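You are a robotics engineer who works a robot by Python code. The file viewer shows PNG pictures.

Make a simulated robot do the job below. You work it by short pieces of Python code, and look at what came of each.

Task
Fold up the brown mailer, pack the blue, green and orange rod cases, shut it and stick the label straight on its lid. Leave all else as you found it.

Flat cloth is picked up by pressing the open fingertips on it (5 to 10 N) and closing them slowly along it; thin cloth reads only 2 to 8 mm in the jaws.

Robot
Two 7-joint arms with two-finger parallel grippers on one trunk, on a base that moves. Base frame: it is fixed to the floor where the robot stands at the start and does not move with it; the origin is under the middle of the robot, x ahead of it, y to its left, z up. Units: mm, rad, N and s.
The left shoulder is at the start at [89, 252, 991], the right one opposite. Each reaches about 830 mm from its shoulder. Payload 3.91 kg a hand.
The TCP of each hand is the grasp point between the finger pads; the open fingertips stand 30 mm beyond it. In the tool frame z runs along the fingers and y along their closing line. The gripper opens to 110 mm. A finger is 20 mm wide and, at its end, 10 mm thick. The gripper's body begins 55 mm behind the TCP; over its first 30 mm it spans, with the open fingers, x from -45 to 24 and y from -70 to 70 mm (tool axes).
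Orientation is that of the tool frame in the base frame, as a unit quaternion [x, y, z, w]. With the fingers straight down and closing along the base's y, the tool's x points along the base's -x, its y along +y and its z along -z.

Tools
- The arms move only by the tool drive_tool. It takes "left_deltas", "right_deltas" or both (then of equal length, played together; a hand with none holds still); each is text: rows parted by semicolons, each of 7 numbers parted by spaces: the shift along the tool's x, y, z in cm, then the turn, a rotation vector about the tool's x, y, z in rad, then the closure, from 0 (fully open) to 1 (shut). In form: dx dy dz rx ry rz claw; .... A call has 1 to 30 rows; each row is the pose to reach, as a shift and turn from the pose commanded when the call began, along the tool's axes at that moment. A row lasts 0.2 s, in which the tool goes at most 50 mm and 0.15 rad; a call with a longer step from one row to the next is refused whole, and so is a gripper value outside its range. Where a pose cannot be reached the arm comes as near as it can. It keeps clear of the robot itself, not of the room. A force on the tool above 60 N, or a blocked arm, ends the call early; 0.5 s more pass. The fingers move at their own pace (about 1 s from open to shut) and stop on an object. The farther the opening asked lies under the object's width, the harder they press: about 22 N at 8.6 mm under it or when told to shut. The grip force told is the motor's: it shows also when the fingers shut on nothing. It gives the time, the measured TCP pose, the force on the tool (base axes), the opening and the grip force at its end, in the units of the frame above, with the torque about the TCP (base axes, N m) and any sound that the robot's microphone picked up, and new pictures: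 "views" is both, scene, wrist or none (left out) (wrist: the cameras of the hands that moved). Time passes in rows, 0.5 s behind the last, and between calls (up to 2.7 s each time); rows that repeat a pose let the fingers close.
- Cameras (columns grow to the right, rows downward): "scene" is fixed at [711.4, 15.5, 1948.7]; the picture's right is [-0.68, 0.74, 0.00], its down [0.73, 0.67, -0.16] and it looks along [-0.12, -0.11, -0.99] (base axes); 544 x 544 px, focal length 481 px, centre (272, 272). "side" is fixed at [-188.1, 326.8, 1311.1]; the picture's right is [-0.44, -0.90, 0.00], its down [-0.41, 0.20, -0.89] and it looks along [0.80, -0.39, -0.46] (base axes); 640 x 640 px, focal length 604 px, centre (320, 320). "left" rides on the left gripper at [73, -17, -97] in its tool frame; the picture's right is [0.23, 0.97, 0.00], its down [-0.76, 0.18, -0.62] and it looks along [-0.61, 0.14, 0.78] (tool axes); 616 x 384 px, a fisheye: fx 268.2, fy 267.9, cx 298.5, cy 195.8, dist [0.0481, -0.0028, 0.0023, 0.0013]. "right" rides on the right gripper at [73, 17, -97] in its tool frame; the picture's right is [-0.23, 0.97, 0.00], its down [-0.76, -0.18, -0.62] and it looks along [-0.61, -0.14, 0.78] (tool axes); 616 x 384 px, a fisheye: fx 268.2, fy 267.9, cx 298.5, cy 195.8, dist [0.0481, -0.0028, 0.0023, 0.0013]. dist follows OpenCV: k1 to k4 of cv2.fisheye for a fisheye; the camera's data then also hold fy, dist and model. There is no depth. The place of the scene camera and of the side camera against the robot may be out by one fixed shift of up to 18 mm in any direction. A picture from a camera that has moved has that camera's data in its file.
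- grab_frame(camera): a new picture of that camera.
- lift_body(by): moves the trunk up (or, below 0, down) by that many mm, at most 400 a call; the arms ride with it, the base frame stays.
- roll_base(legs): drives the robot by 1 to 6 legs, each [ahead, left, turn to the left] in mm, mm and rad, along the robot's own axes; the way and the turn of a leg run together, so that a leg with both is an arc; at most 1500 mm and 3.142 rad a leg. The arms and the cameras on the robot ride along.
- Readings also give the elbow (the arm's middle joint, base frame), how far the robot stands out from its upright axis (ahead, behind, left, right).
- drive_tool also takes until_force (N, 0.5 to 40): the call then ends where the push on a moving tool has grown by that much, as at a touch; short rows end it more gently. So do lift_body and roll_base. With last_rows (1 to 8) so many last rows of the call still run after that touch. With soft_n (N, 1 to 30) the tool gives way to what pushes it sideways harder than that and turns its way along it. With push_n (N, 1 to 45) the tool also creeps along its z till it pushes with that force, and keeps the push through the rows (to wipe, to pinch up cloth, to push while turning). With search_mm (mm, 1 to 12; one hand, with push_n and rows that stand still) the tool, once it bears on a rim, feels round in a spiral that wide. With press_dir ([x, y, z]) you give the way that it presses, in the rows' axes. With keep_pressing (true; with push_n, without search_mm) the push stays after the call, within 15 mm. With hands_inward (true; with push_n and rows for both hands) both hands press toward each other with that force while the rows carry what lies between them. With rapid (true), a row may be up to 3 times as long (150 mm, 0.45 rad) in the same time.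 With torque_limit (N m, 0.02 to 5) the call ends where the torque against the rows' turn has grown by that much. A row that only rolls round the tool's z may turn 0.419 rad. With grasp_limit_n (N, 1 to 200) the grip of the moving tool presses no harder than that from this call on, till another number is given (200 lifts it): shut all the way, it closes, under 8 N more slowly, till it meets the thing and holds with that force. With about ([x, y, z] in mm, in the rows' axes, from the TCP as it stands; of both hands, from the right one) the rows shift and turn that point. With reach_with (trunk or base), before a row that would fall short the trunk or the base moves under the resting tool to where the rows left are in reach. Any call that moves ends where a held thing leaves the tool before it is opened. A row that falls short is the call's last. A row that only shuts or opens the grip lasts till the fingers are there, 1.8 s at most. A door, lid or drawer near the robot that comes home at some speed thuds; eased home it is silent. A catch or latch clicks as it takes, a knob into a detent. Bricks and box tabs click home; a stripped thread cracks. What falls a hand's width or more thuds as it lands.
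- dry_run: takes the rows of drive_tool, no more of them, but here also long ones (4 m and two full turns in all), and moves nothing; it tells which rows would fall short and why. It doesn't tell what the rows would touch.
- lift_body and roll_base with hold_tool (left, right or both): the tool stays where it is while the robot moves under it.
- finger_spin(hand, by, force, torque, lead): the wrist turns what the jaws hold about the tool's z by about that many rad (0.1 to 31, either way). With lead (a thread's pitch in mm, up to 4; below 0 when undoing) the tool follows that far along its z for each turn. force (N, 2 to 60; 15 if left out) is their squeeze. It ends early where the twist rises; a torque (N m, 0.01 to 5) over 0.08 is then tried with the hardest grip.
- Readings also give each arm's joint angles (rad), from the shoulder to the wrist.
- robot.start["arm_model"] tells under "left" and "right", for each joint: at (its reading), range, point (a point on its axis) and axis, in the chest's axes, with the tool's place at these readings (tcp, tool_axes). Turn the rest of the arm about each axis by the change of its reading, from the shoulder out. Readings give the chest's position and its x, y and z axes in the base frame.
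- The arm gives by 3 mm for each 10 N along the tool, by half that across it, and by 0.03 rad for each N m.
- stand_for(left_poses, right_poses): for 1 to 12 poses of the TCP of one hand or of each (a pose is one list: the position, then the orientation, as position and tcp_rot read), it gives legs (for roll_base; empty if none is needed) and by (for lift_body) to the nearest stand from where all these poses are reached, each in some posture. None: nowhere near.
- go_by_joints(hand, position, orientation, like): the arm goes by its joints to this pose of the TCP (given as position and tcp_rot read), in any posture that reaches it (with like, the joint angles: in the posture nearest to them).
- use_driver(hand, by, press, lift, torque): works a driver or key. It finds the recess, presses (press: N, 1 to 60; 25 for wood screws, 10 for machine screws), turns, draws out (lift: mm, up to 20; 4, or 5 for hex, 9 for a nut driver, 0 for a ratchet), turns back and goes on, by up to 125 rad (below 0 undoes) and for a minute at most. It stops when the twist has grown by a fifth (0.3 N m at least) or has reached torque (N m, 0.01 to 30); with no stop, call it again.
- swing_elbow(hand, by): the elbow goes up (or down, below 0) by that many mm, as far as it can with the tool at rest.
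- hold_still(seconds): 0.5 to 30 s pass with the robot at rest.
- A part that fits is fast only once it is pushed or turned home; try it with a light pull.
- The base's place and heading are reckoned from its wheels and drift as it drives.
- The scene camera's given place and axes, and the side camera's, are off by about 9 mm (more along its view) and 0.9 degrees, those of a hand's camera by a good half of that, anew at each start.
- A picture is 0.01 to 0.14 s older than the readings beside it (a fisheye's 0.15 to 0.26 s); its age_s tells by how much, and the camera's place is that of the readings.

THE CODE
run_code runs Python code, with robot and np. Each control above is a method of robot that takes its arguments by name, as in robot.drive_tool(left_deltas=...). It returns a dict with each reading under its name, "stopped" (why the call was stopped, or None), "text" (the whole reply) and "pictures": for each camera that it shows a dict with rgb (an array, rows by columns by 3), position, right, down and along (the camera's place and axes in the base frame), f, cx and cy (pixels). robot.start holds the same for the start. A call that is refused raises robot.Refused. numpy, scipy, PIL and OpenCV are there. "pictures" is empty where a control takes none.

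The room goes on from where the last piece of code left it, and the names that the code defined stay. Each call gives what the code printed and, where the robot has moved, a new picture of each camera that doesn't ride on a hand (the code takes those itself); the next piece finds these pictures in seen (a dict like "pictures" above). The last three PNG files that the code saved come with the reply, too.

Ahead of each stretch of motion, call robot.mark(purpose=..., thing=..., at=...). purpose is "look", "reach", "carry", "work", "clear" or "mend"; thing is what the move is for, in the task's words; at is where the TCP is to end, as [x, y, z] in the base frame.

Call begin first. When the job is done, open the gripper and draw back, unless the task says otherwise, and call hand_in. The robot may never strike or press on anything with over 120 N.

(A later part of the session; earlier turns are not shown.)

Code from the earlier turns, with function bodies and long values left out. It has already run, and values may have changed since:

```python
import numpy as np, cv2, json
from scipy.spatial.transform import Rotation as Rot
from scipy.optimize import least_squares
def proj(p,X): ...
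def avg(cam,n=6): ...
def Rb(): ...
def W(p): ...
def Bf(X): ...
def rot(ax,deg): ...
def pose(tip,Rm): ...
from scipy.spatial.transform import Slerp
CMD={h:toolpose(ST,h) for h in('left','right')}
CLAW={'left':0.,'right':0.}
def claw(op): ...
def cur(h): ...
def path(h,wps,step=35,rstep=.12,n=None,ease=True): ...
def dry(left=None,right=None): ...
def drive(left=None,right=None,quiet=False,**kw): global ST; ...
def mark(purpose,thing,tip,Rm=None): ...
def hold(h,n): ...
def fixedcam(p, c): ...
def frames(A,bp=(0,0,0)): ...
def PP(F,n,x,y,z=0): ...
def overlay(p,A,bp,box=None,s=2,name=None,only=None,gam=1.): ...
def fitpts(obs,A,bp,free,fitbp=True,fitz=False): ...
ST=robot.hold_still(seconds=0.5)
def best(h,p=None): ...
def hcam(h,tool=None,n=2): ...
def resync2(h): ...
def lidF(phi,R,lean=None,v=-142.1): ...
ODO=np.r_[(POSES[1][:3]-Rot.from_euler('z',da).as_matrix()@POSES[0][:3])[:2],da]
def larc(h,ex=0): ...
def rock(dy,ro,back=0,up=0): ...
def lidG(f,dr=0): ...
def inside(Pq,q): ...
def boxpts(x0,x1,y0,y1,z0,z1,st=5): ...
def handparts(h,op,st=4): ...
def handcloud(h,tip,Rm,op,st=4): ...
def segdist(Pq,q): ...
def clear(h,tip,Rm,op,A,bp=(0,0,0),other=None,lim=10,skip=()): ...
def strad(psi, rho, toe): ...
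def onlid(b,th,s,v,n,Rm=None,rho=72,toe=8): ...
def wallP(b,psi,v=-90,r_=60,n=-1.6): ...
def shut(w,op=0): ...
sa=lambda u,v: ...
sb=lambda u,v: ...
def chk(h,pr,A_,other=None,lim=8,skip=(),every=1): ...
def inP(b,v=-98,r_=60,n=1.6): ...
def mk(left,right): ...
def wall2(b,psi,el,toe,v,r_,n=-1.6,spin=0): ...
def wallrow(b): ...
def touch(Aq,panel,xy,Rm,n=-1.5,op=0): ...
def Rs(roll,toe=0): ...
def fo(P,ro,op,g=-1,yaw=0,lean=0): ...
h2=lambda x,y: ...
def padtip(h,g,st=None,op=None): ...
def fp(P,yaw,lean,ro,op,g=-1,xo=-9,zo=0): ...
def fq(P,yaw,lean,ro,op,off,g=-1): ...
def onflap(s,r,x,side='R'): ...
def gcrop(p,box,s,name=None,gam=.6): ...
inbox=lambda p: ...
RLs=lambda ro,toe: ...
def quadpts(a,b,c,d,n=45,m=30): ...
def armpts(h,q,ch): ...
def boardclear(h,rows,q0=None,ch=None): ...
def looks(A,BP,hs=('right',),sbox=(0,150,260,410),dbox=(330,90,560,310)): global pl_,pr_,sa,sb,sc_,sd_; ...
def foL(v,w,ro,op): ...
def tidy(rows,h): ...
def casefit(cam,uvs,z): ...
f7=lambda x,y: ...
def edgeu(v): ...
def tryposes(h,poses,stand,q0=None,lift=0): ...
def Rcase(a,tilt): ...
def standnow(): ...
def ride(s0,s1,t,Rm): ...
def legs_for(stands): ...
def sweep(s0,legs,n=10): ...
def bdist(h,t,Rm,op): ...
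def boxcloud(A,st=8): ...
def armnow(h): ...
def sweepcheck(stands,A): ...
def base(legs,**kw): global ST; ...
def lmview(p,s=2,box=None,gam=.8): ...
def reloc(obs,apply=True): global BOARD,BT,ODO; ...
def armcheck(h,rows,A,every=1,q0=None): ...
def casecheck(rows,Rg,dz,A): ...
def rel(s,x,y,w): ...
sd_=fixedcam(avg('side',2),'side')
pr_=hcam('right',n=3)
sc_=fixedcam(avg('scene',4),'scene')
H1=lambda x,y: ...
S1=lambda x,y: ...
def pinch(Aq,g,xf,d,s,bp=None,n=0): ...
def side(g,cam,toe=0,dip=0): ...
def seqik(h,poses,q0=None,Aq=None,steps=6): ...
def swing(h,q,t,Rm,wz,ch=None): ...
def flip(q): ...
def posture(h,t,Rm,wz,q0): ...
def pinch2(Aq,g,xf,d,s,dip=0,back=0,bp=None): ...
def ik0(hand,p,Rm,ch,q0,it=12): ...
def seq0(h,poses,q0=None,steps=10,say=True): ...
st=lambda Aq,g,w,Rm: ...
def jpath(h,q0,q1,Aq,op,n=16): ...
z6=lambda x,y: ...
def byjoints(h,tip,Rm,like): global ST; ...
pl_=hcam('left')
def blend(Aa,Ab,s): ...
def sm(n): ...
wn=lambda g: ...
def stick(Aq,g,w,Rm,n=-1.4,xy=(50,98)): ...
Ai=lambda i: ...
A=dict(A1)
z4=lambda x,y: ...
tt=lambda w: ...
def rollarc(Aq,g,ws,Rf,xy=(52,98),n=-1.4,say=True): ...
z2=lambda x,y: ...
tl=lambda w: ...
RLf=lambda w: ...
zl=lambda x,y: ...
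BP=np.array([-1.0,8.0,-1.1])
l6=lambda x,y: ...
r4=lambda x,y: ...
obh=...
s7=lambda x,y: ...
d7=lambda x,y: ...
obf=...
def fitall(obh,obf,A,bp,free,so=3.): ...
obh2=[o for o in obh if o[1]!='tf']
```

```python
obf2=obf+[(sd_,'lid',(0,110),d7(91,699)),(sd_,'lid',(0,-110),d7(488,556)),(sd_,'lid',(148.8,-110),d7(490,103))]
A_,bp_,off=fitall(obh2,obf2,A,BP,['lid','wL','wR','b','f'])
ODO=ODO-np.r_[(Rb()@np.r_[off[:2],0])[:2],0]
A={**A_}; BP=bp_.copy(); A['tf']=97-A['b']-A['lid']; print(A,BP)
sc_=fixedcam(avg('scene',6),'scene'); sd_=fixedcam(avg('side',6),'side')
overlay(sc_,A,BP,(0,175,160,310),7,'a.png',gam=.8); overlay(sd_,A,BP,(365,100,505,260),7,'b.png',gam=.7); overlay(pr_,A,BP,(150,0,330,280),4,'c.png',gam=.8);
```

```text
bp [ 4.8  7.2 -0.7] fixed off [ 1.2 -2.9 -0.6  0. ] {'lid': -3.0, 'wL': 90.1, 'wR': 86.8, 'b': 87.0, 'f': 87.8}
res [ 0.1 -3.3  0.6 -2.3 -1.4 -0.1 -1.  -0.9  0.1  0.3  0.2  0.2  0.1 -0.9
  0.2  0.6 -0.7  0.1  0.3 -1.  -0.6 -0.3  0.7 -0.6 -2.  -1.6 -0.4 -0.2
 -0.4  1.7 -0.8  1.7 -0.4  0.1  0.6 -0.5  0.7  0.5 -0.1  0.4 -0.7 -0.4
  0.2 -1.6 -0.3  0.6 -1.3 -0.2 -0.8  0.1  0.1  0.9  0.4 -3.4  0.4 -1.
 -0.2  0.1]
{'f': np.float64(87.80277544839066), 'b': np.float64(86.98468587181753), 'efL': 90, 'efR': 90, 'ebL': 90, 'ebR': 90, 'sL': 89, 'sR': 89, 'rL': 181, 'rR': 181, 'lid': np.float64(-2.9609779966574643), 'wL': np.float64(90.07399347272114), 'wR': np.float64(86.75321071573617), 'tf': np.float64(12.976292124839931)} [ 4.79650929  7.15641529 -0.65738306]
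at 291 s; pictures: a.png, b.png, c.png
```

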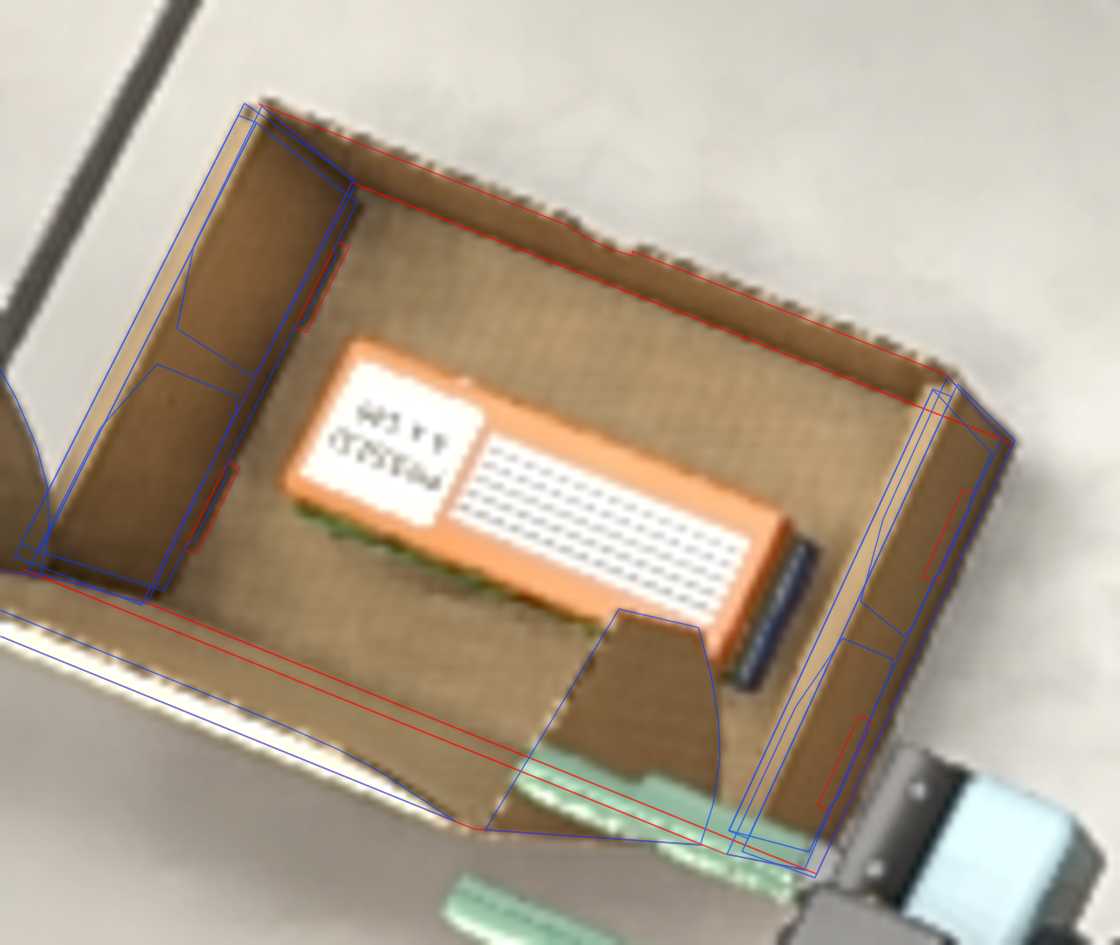

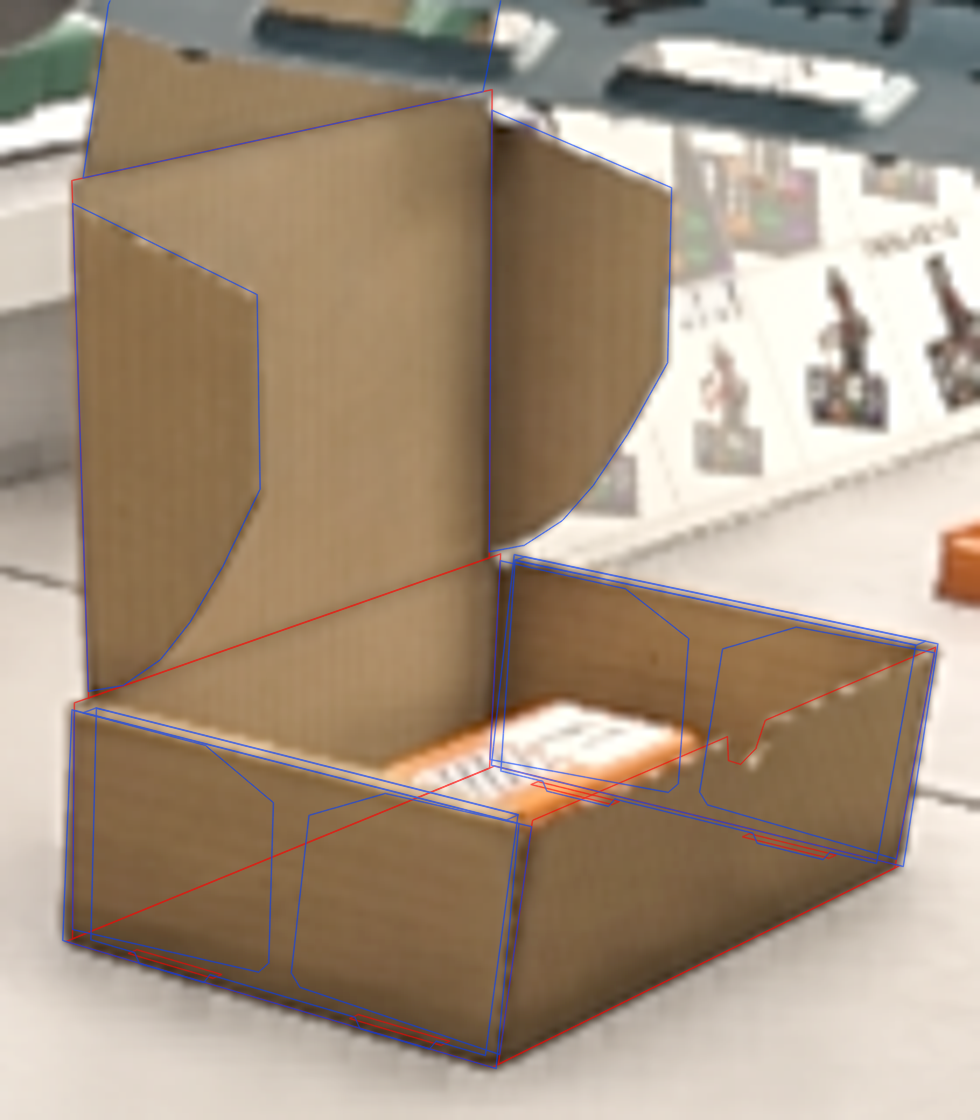

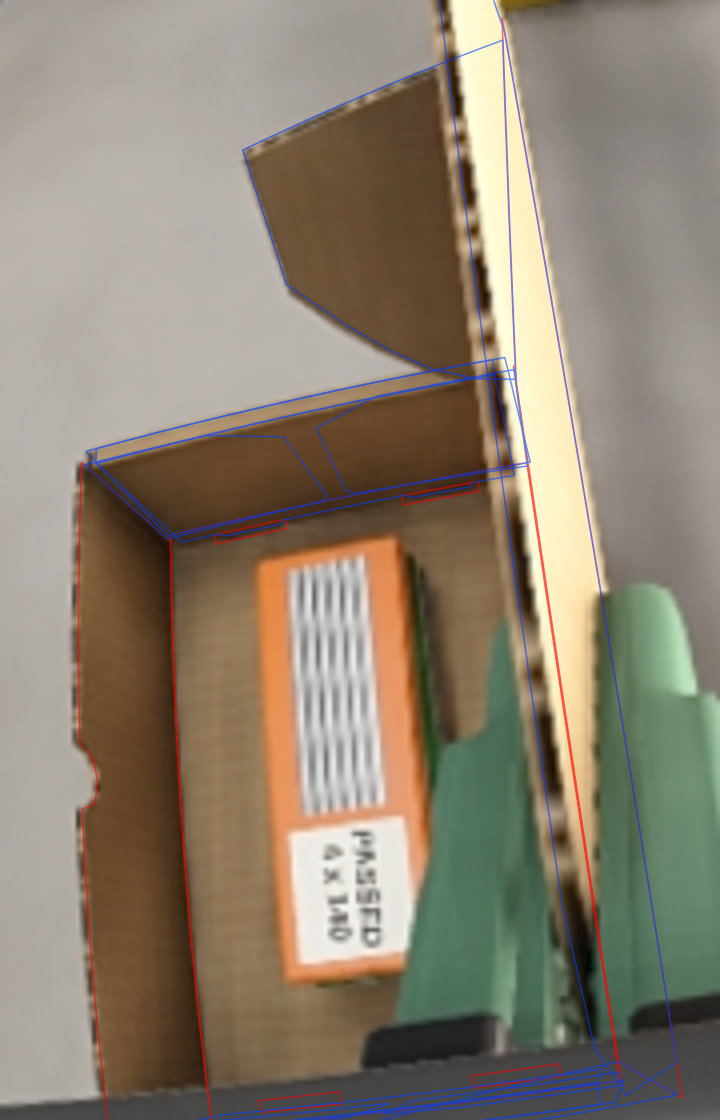

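```python
gL=pinch2(A,1,44,12.5,-1); print(gL[0],cur('left')[0])
rows=path('left',[(*gL,24)],n=3); rows+=[shut(rows[-1],0)]
chk('left',rows[:-1],A,lim=9)
r=drive(left=rows)
pl_=hcam('left',n=3); overlay(pl_,A,BP,(170,0,400,240),5,'a.png',gam=.7); gcrop(pl_,(170,0,400,240),5,'b.png',gam=.6)
```

```text
[ 96.03454666  98.31561882 265.16182884] [ 99.13128394 140.80220928 262.40469938]
  >> left joints allow a turn about the tool's z of: [5.061, -2.269] | stops so far: 2
L tip [ 96.3  97.5 264.4] cmd [ 96.   98.3 265.2] dR [ 0.1  0.1 -0.1] F [ 1.1 -1.5  1. ] T [0.01 0.02 0.05] op 2.0 g 22.2 q [ 2.18  0.75 -2.13  1.62  0.53  0.87  0.92]
R tip [ 98.1 -41.9 238.6] cmd [ 99.1 -42.1 238.6] dR [0.1 0.3 0.7] F [-1.3  0.9  2.2] T [0.09 0.19 0.18] op 2.5 g 22.2 q [ 1.92  0.8  -1.4   1.72  2.08 -0.99  2.33]
at 292 s; pictures: scene, side, a.png, b.png
```

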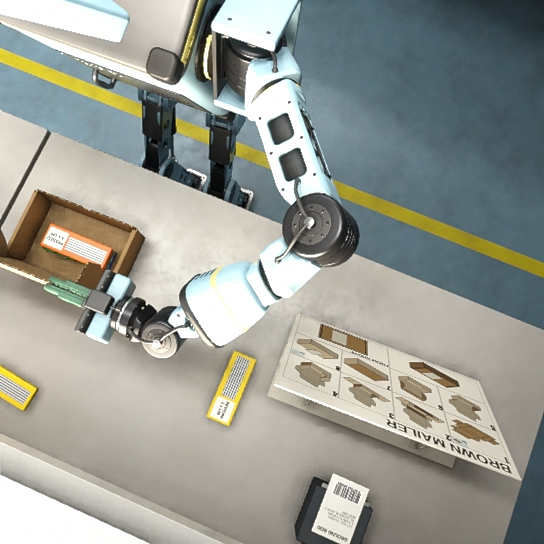

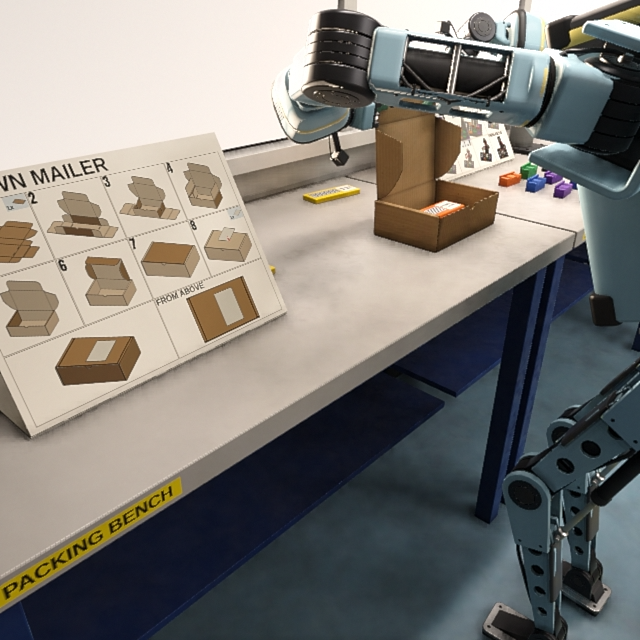

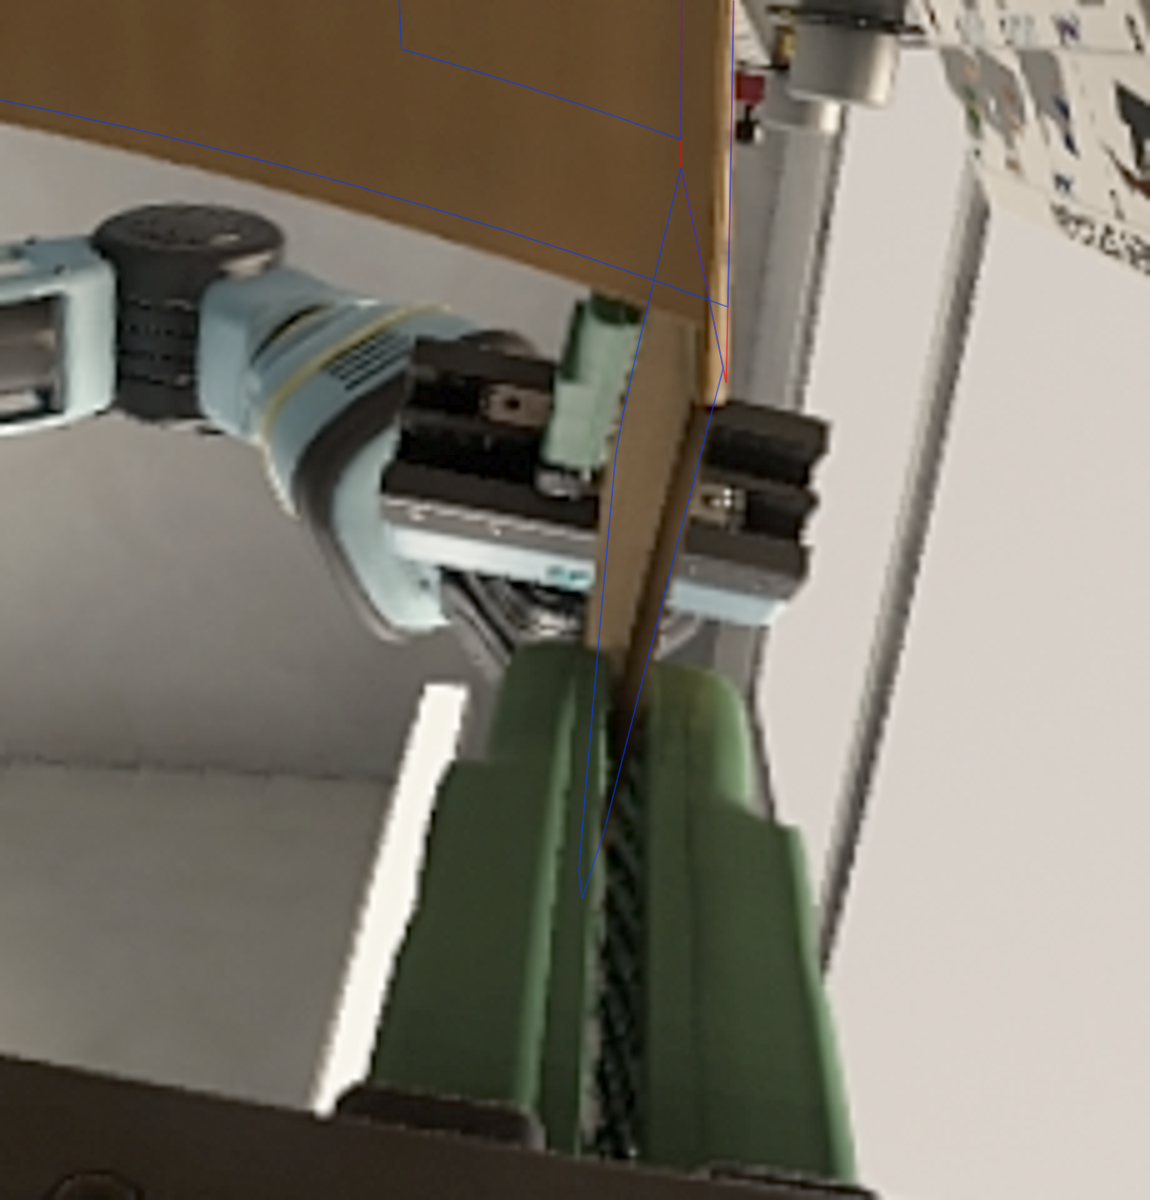

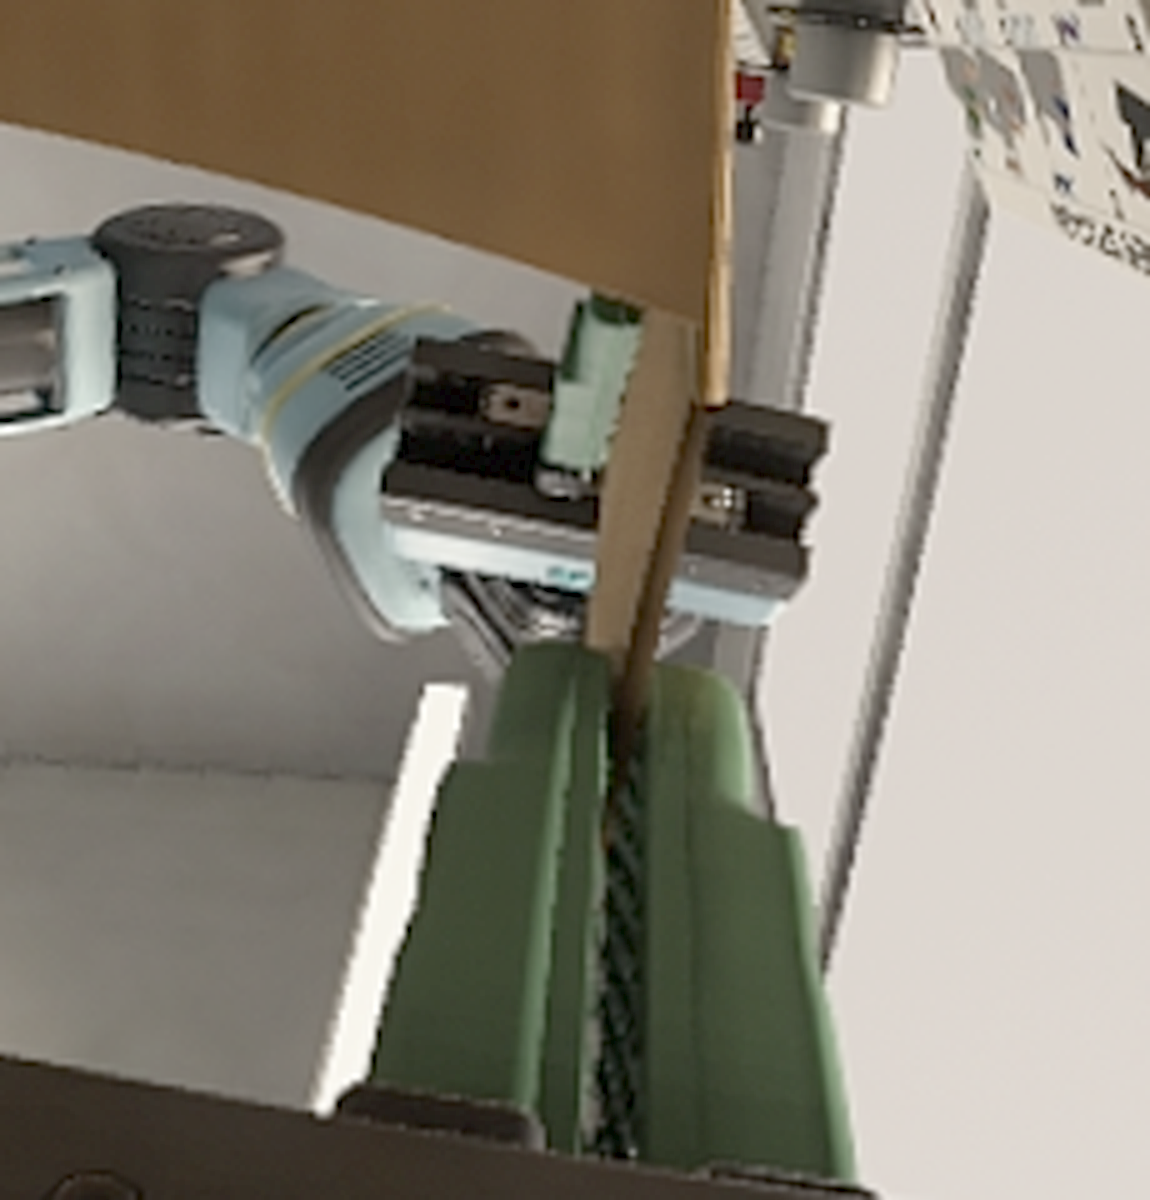

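```python
def gap(Aq,bp=None):
    F=frames(Aq,BP if bp is None else bp); Bi=np.linalg.inv(F['base'])
    tip=(Bi@np.r_[PP(F,'tf',66,0,-1.4),1])[:3]; rim=(Bi@np.r_[PP(F,'f',72.8,0,1.4),1])[:3]; return (tip-rim)[[0,2]].round(1)
for lam in (55,58,60,62,64,66,68,70,72,74): print(lam,[gap({**A,'lid':lam,'tf':th}).tolist() for th in (96,98,100,102)])
def gpose(Aq,bp=None): t,Rm=pinch2(Aq,1,43,12.5,-1,bp=bp); return t+[0,0,1.],Rm
print(gpose(A)[0],cur('left')[0])
S=sm(22); lamf=lambda s:A['lid']+(64-A['lid'])*(0.55*s+0.45*s*s); thf=lambda s:A['tf']+(100-A['tf'])*(1.45*s-0.45*s*s)
As=[{**A,'lid':lamf(s),'tf':thf(s)} for s in S]
rowsL=hold('left',3)+[(*gpose(a),1.) for a in As]; Aall=[A]*3+As
print(max(np.linalg.norm(Rot.from_matrix(rowsL[i+1][1]@rowsL[i][1].T).as_rotvec()) for i in range(len(rowsL)-1)))
tR=cur('right'); Rh=side(-1,165,0,52); Aend=As[-1]
hov=touch(Aend,'lid',(120,-35),Rh,-22); print(hov)
back=pinch2(A,-1,18,55,1,40,105)
sv=CLAW['right']; CLAW['right']=claw(24)
r1=[shut(tR,24)]+[(tR[0]+(back[0]-tR[0])*a,tR[1],claw(24)) for a in (.3,.7,1.)]
svc=CMD['right']; CMD['right']=pose(*r1[-1][:2])
r2=tidy(path('right',[((70,-135,312),side(-1,112,0,42),12),((0,-105,262),side(-1,140,0,47),0),(hov,Rh,0)],n=21),'right'); CMD['right']=svc; CLAW['right']=sv
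rowsR=r1+r2
for i in range(len(rowsR)):
    c=clear('right',*rowsR[i][:2],110*(1-rowsR[i][2]),Aall[i],BP,handcloud('left',*rowsL[i][:2],3),20)
    d=clear('left',*rowsL[i][:2],2.5,Aall[i],BP,None,6,('tf',))
    print(i,rowsR[i][0].round(),c,'|',round(Aall[i]['lid']),round(Aall[i]['tf']),d)
o=armcheck('left',rowsL,Aend); o=armcheck('right',rowsR,Aend); seq0('left',rowsL[3::4]+rowsL[-1:]); dry(left=rowsL,right=rowsR);
```

```text
55 [[4.2, 36.8], [6.2, 35.6], [8.2, 34.4], [10.2, 33.3]]
58 [[2.5, 28.7], [4.6, 27.6], [6.6, 26.6], [8.7, 25.6]]
60 [[1.6, 23.3], [3.7, 22.3], [5.8, 21.3], [7.9, 20.4]]
62 [[0.9, 17.9], [3.0, 16.9], [5.1, 16.0], [7.3, 15.1]]
64 [[0.4, 12.4], [2.5, 11.5], [4.7, 10.6], [6.9, 9.9]]
66 [[0.1, 6.9], [2.3, 6.0], [4.4, 5.3], [6.6, 4.6]]
68 [[-0.0, 1.4], [2.2, 0.6], [4.4, -0.1], [6.6, -0.7]]
70 [[0.0, -4.1], [2.2, -4.8], [4.5, -5.4], [6.7, -5.9]]
72 [[0.3, -9.6], [2.5, -10.2], [4.8, -10.8], [7.0, -11.2]]
74 [[0.7, -15.1], [3.0, -15.6], [5.2, -16.1], [7.5, -16.5]]
[ 96.15640798  98.31422058 265.16928269] [ 96.03454666  98.31561882 265.16182884]
0.16492750808768813
[ -5.10374889 -27.73229298 159.43916788]
0 [ 99. -42. 239.] {'fin+/lid': 15.4, 'fin+/tf': 11.5, 'fin-/lid': 13.1, 'fin-/tf': 9.2, 'body/tf': 13.3} | -3 13 {}
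1 [ 96. -67. 259.] {'fin+/tf': 11.3, 'fin-/tf': 9.6} | -3 13 {}
2 [ 92. -99. 286.] {'fin+/tf': 13.4, 'fin-/tf': 12.7} | -3 13 {}
3 [  88. -124.  306.] {} | -2 17 {}
4 [  87. -127.  309.] {} | -1 21 {}
5 [  85. -130.  310.] {} | 1 25 {}
6 [  82. -132.  311.] {} | 2 29 {}
7 [  79. -134.  312.] {} | 4 34 {}
8 [  75. -135.  312.] {} | 6 39 {}
9 [  70. -135.  312.] {} | 9 44 {}
10 [  63. -134.  311.] {} | 12 50 {}
11 [  53. -132.  307.] {} | 15 55 {}
12 [  40. -129.  301.] {} | 19 61 {}
13 [  27. -124.  293.] {} | 23 66 {}
14 [  14. -118.  283.] {} | 27 71 {}
15 [   5. -112.  273.] {} | 32 76 {}
16 [   0. -106.  263.] {} | 36 81 {}
17 [ -1. -99. 253.] {} | 40 84 {}
18 [ -2. -90. 241.] {} | 44 88 {'fin-/wL': 4.5}
19 [ -3. -81. 228.] {} | 48 91 {'fin-/wL': 3.3}
20 [ -4. -70. 214.] {} | 52 93 {'fin-/wL': 2.8}
21 [ -4. -60. 201.] {} | 55 95 {'fin-/wL': 2.8}
22 [ -5. -49. 187.] {} | 58 97 {'fin-/wL': 2.6}
23 [ -5. -39. 173.] {} | 61 99 {'fin-/wL': 1.6}
24 [ -5. -28. 159.] {} | 64 100 {'fin-/wL': 0.7}
box arm/hand 132 0 board arm/hand 105 126 ik 0 q [ 1.26  1.02 -1.48  2.01 -0.1   0.59 -1.75] el [-222.  560.  205.]
box arm/hand 139 22 board arm/hand 238 236 ik 0 q [ 1.78  0.84 -1.37  2.07  1.76 -1.07  1.43] el [-138. -439.  297.]
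[ 90  98 265] d477 e0/0.00 board fa105 h127 low168 el [-127  506  375] q [ 2.18  0.77 -2.11  1.66  0.52  0.84  0.84]
[ 58  99 259] d447 e0/0.00 board fa113 h133 low165 el [-144  527  358] q [ 2.11  0.86 -2.02  1.79  0.43  0.75  0.46]
[ 14  99 236] d409 e0/0.00 board fa123 h142 low168 el [-168  550  324] q [ 1.96  0.97 -1.88  1.95  0.29  0.64 -0.09]
[-27 100 194] d381 e0/0.00 board fa127 h149 low126 el [-192  564  279] q [ 1.7   1.04 -1.72  2.06  0.14  0.57 -0.74]
[-50 100 149] d380 e0/0.00 board fa124 h149 low87 el [-210  566  239] q [ 1.45  1.05 -1.59  2.07  0.    0.56 -1.3 ]
[-57 100 114] d391 e0/0.00 board fa117 h145 low52 el [-221  562  211] q [ 1.29  1.03 -1.49  2.02 -0.08  0.58 -1.67]
[-58 100 106] d394 e0/0.00 board fa116 h144 low44 el [-223  560  205] q [ 1.25  1.02 -1.47  2.01 -0.1   0.59 -1.75]
every row is in reach
at 292 s; pictures: scene, side
```

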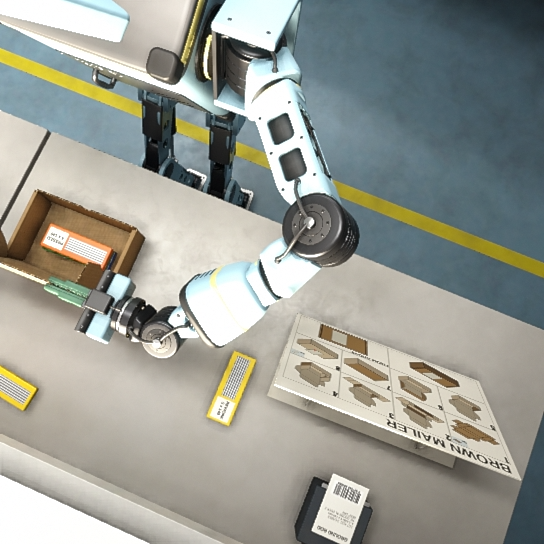

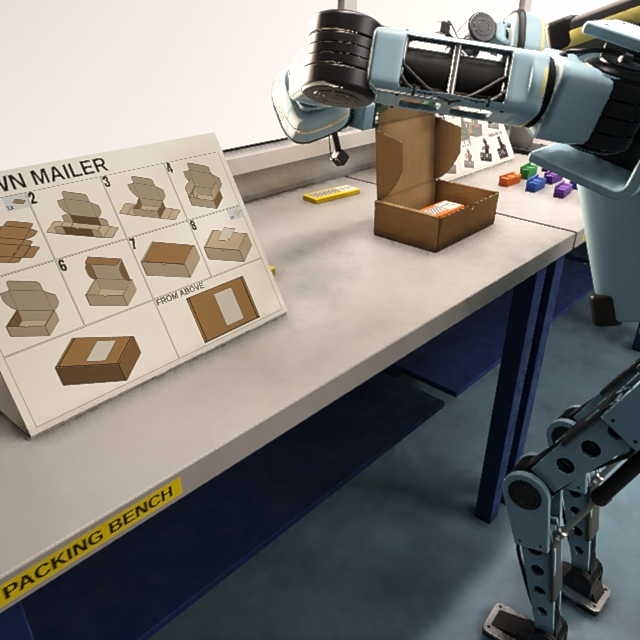

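```python
A0=dict(A)
n1=12; S1=np.arange(1,n1+1)/n1; S1=S1-0.3*np.sin(2*np.pi*S1)/(2*np.pi)*np.where(S1<.5,1,.4)
As1=[{**A0,'lid':A0['lid']+(26-A0['lid'])*(0.6*s+0.4*s*s),'tf':A0['tf']+(72-A0['tf'])*(1.15*s-0.15*s*s)} for s in S1]
rowsL=hold('left',3)+[(*gpose(a),1.) for a in As1]; Aall=[A0]*3+As1
print(max(np.linalg.norm(Rot.from_matrix(rowsL[i+1][1]@rowsL[i][1].T).as_rotvec()) for i in range(len(rowsL)-1)))
sv=CLAW['right']; CLAW['right']=claw(24); svc=CMD['right']; CMD['right']=pose(*r1[-1][:2])
r2=tidy(path('right',[((62,-138,310),side(-1,118,0,43),12),((-12,-112,252),side(-1,152,0,49),0)],n=11),'right'); CMD['right']=svc; CLAW['right']=sv
rowsR=r1+r2
print(max(np.linalg.norm(Rot.from_matrix(rowsR[i+1][1]@rowsR[i][1].T).as_rotvec()) for i in range(len(rowsR)-1)))
bad=False
for i in range(3,len(rowsR)):
    for j in (i-1,i):
        c=clear('right',*rowsR[i][:2],110*(1-rowsR[i][2]),Aall[j],BP,handcloud('left',*rowsL[j][:2],3),15)
        if c: print(i,j,c); bad=True
if not bad:
    mark('work','mailer lid',*gpose({**A0,'lid':72,'tf':100}))
    r=drive(left=rowsL,right=rowsR); A=dict(As1[-1]); print(Bf(ST['left_elbow']).round())
    looks(A,BP,hs=('left','right'))
```

```text
0.16408103211306072
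0.11182200857785195
Traceback (most recent call last):
  File "code205", line 18, in <module>
    r=drive(left=rowsL,right=rowsR); A=dict(As1[-1]); print(Bf(ST['left_elbow']).round())
  File "code15", line 55, in drive
    r=robot.drive_tool(**mk(left,right),**kw); ST=r
Refused: row 8 steps farther than a row can; nothing moved
at 292 s; pictures: scene, side
```

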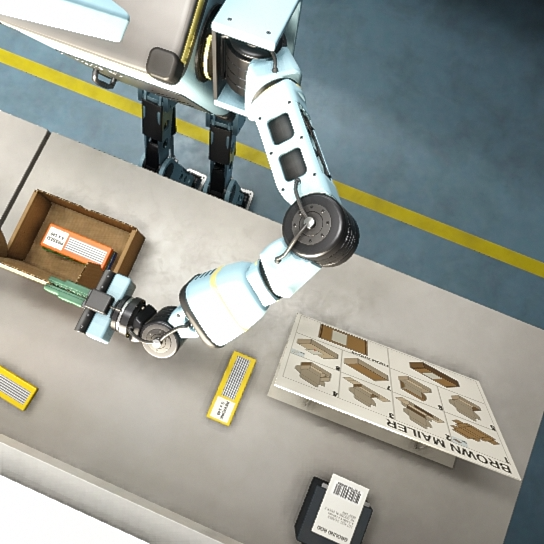

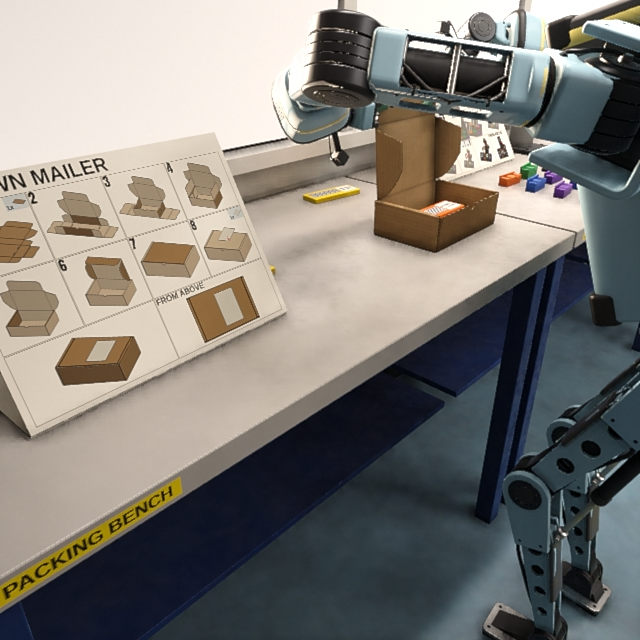

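```python
n1=14; S1=np.arange(1,n1+1)/n1; S1=S1-0.3*np.sin(2*np.pi*S1)/(2*np.pi)*np.where(S1<.5,1,.4)
As1=[{**A0,'lid':A0['lid']+(26-A0['lid'])*(0.6*s+0.4*s*s),'tf':A0['tf']+(72-A0['tf'])*(1.15*s-0.15*s*s)} for s in S1]
rowsL=hold('left',3)+[(*gpose(a),1.) for a in As1]; Aall=[A0]*3+As1
mstep=lambda rows:max(np.linalg.norm(Rot.from_matrix(rows[i+1][1]@rows[i][1].T).as_rotvec()) for i in range(len(rows)-1))
sv=CLAW['right']; CLAW['right']=claw(24); svc=CMD['right']; CMD['right']=pose(*r1[-1][:2])
r2=tidy(path('right',[((62,-138,310),side(-1,118,0,43),12),((-12,-112,252),side(-1,152,0,49),0)],n=13),'right'); CMD['right']=svc; CLAW['right']=sv
rowsR=r1+r2
print(mstep(rowsL),mstep(rowsR),len(rowsL),len(rowsR))
bad=mstep(rowsL)>.149
for i in range(3,len(rowsR)):
    for j in (i-1,i):
        c=clear('right',*rowsR[i][:2],110*(1-rowsR[i][2]),Aall[j],BP,handcloud('left',*rowsL[j][:2],3),15)
        if c: print(i,j,c); bad=True
if not bad:
    mark('work','mailer lid',*gpose({**A0,'lid':72,'tf':100}))
    r=drive(left=rowsL,right=rowsR); A=dict(As1[-1]); print(Bf(ST['left_elbow']).round())
    looks(A,BP,hs=('left','right'))
```

```text
0.14109523803052687 0.09467922392500286 17 17
  >> left joints allow a turn about the tool's z of: [3.491, -4.189] | right joints allow a turn about the tool's z of: [1.571, -4.538] | stops so far: 2
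L tip [-15.6  98.7 208. ] cmd [-15.   99.6 207.7] dR [-0.1  0.5  0.1] F [-0.6  0.2  0.1] T [-0.01  0.23  0.17] op 2.4 g 22.1 q [ 1.78  1.03 -1.77  2.04  0.19  0.59 -0.57]
R tip [ -11.5 -112.1  250.6] cmd [ -12. -112.  252.] dR [-0.  -0.1  0.1] F [ 0.   0.3 -0.4] T [-0.02 -0.02  0.05] op 0.0 g 17.3 q [ 1.87  1.06 -1.21  2.06  2.07 -1.24  1.49]
[-187.  557.  292.]
at 296 s; pictures: scene, side, a.png, b.png, c.png
```

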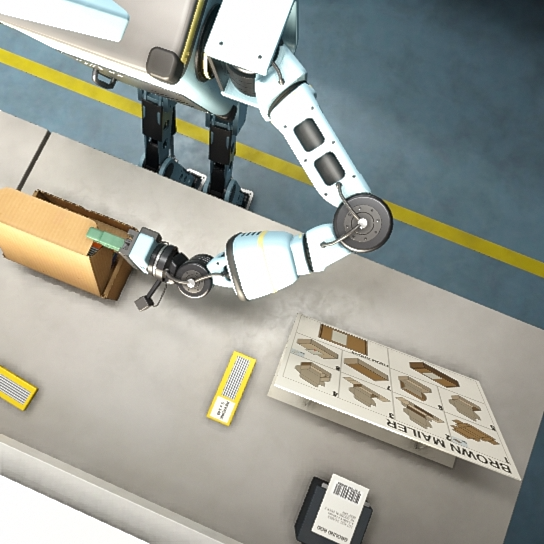

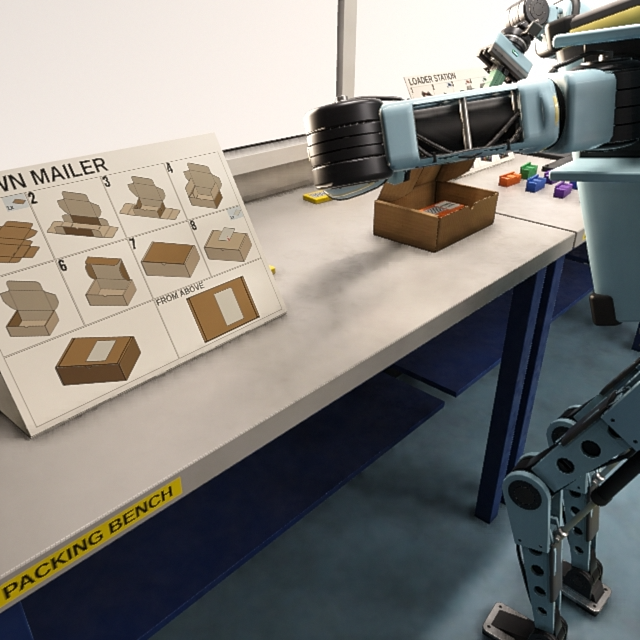

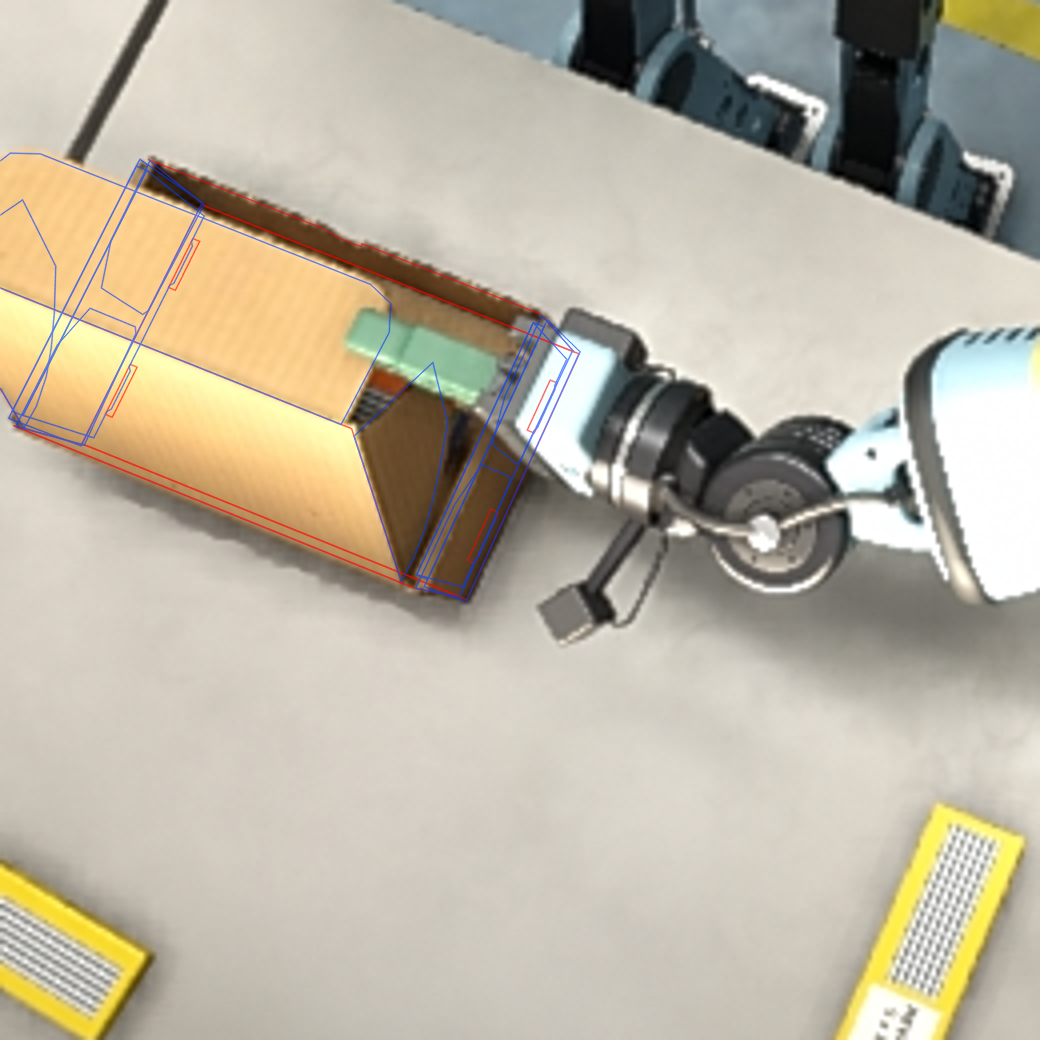

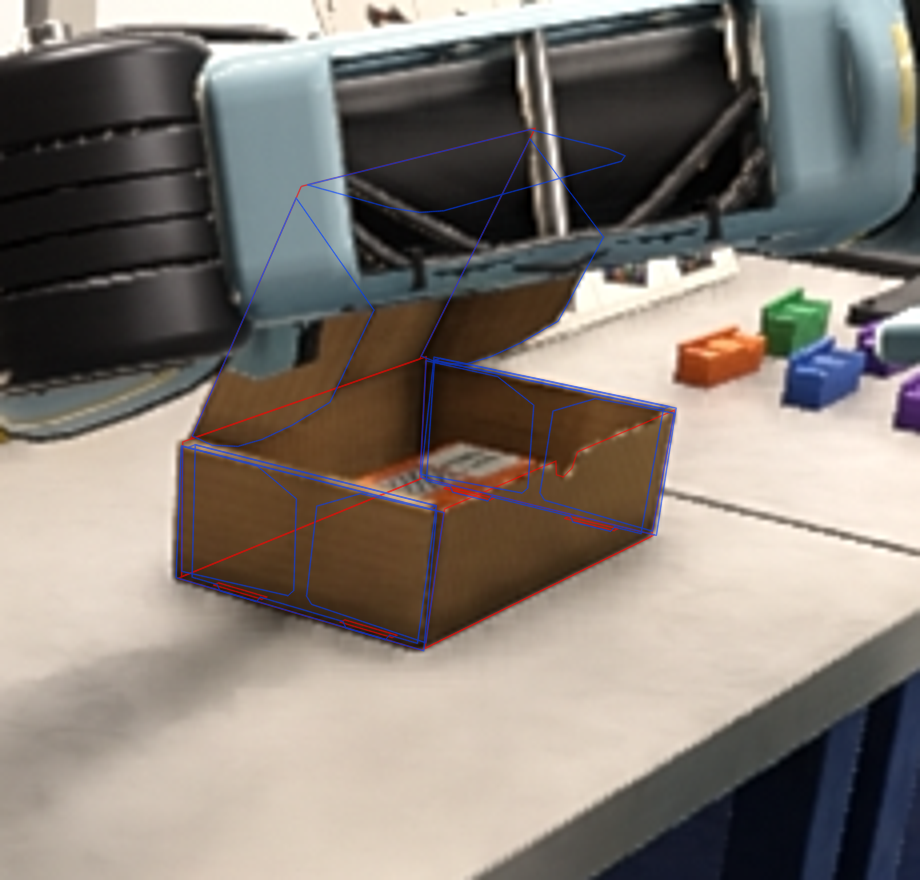

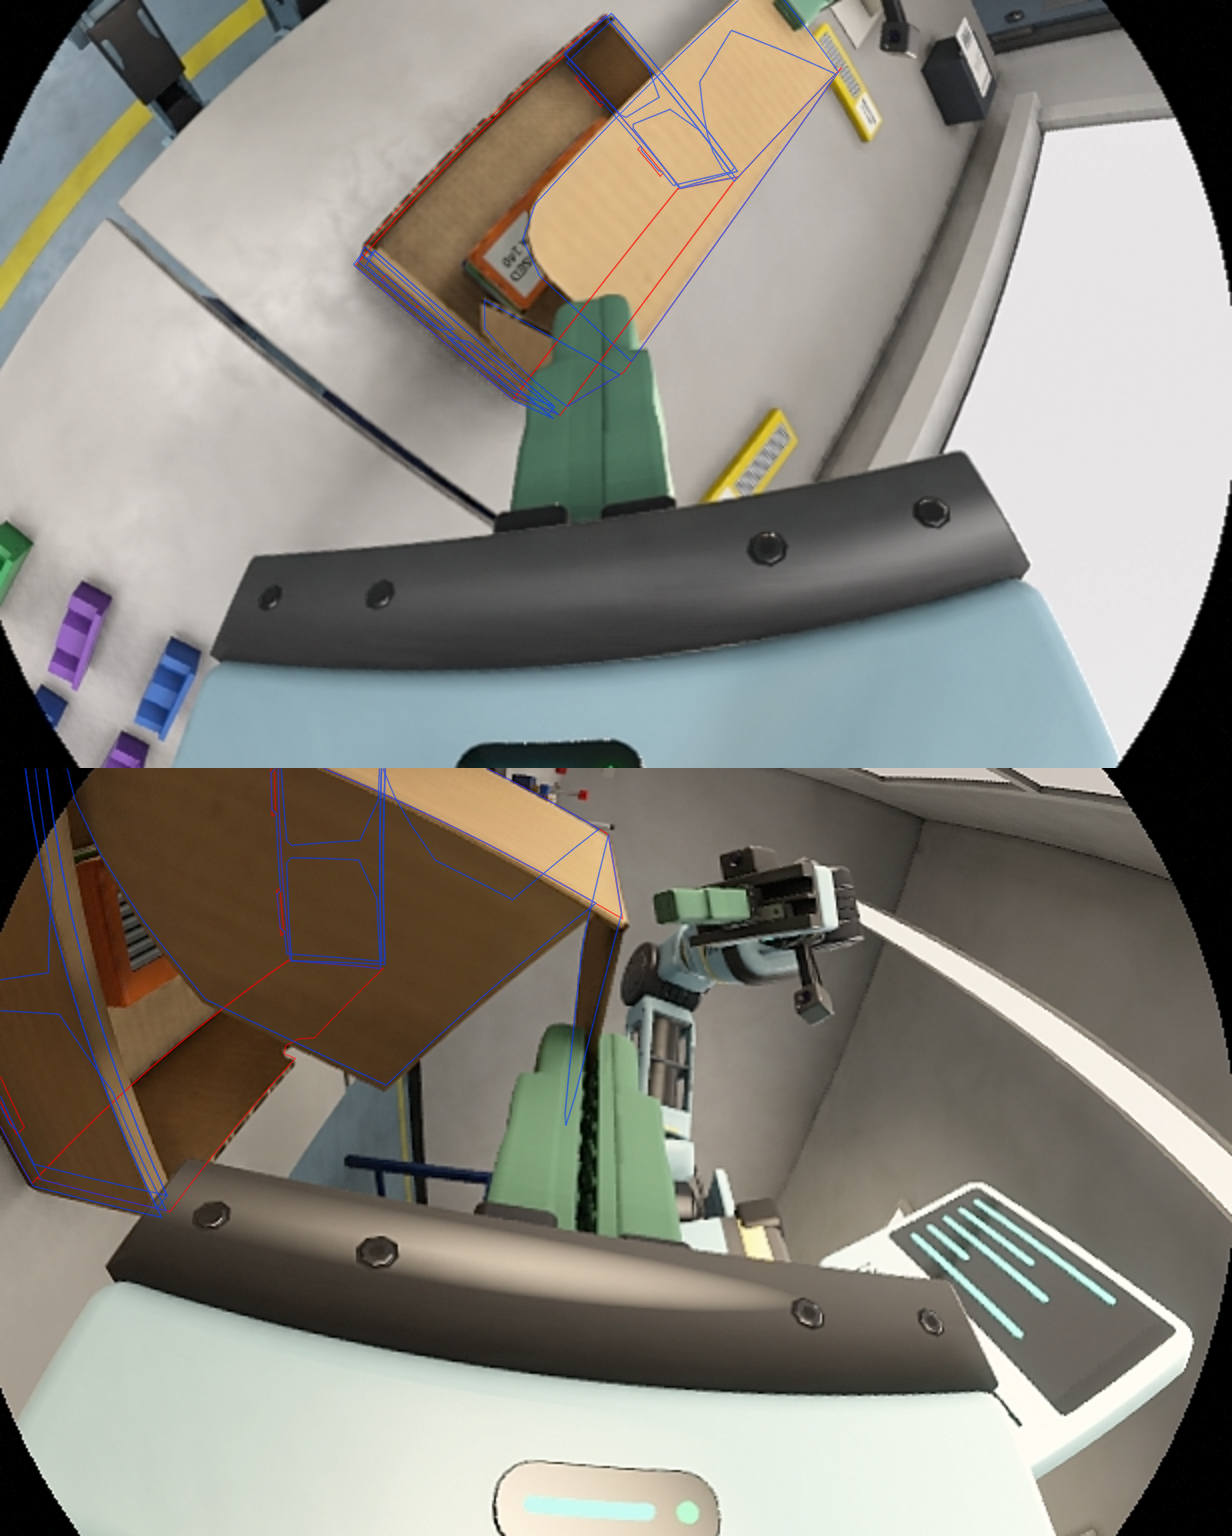

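```python
A0=dict(A); S2=sm(12)
As2=[{**A0,'lid':26+(64-26)*(0.85*s+0.15*s*s),'tf':72+(100-72)*(1.3*s-0.3*s*s)} for s in S2]
rowsL=[(*gpose(a),1.) for a in As2]; Aend=As2[-1]
Rh=side(-1,165,0,52); hov=touch(Aend,'lid',(120,-35),Rh,-20)
rowsR=path('right',[((-16,-75,212),side(-1,160,0,51)),(hov,Rh)],n=12)
bad=mstep(rowsL)>.149
for i in range(1,12):
    for j in (i-1,i):
        c=clear('right',*rowsR[i][:2],0,As2[j],BP,handcloud('left',*rowsL[j][:2],3),10)
        if c: print(i,j,c); bad=True
print(mstep(rowsL),bad)
if not bad:
    r=drive(left=rowsL,right=rowsR,until_force=7); print(Bf(ST['left_elbow']).round())
    if not r['stopped']: A=dict(Aend)
    looks(A,BP,hs=('left','right'))
```

```text
5 4 {'fin+/lid': 9.7, 'fin+/tf': 8.9, 'fin-/lid': 6.4, 'fin-/tf': 4.8}
6 5 {'fin+/lid': 7.6, 'fin+/tf': 7.9, 'fin-/lid': 1.6, 'fin-/tf': 1.6}
7 6 {'fin+/lid': 8.1, 'fin+/tf': 8.4, 'fin-/lid': 1.9, 'fin-/tf': 2.3}
8 7 {'fin+/lid': 9.9, 'fin-/lid': 3.5, 'fin-/tf': 4.8}
9 8 {'fin-/lid': 8.1}
0.1286589973287619 True
at 296 s; pictures: none, as the robot has not moved
```

```python
t0,R0c=cur('right'); sl=Slerp([0,1],Rot.from_matrix([R0c,Rh]))
rowsR=[]
for s in np.arange(1,13)/12:
    e=s*s*(3-2*s); e2=s**2.2*(3-2*s**1.1) if s<1 else 1.
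    rowsR.append((np.array([t0[0]+(hov[0]-t0[0])*e,t0[1]+(hov[1]-t0[1])*e,t0[2]+(hov[2]-t0[2])*min(s**2.0,1)]),sl(e).as_matrix(),1.))
bad=False
for i in range(1,12):
    for j in (i-1,i):
        c=clear('right',*rowsR[i][:2],0,As2[j],BP,handcloud('left',*rowsL[j][:2],3),10)
        if c: print(i,j,c); bad=True
print([r_[0].round().tolist() for r_ in rowsR],bad)
if not bad:
    r=drive(left=rowsL,right=rowsR,until_force=7); print(Bf(ST['left_elbow']).round())
    if not r['stopped']: A=dict(Aend)
    looks(A,BP,hs=('left','right'))
```

```text
[[-12.0, -110.0, 251.0], [-12.0, -106.0, 249.0], [-11.0, -99.0, 246.0], [-10.0, -90.0, 242.0], [-10.0, -80.0, 236.0], [-9.0, -70.0, 228.0], [-8.0, -59.0, 220.0], [-8.0, -50.0, 210.0], [-7.0, -41.0, 199.0], [-7.0, -34.0, 187.0], [-6.0, -29.0, 173.0], [-6.0, -28.0, 158.0]] False
  >> left joints allow a turn about the tool's z of: [2.094, -5.585] | right joints allow a turn about the tool's z of: [1.571, -4.363] | stops so far: 2
L tip [-59.5 100.9 105. ] cmd [-58.2 100.1 106. ] dR [-0.1  0.3 -0.2] F [ 0.  -0.2  0.6] T [-0.05  0.11 -0.03] op 2.1 g 22.2 q [ 1.25  1.02 -1.47  2.01 -0.1   0.6  -1.75]
R tip [ -7.6 -27.3 157.4] cmd [ -6.1 -27.7 157.7] dR [-0.1  0.2 -0.2] F [-0.   0.4 -0.5] T [ 0.04 -0.02  0.01] op 0.0 g 17.2 q [ 1.76  0.83 -1.35  2.08  1.75 -1.09  1.45]
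[-221.  561.  206.]
at 302 s; pictures: scene, side, a.png, b.png, c.png
```

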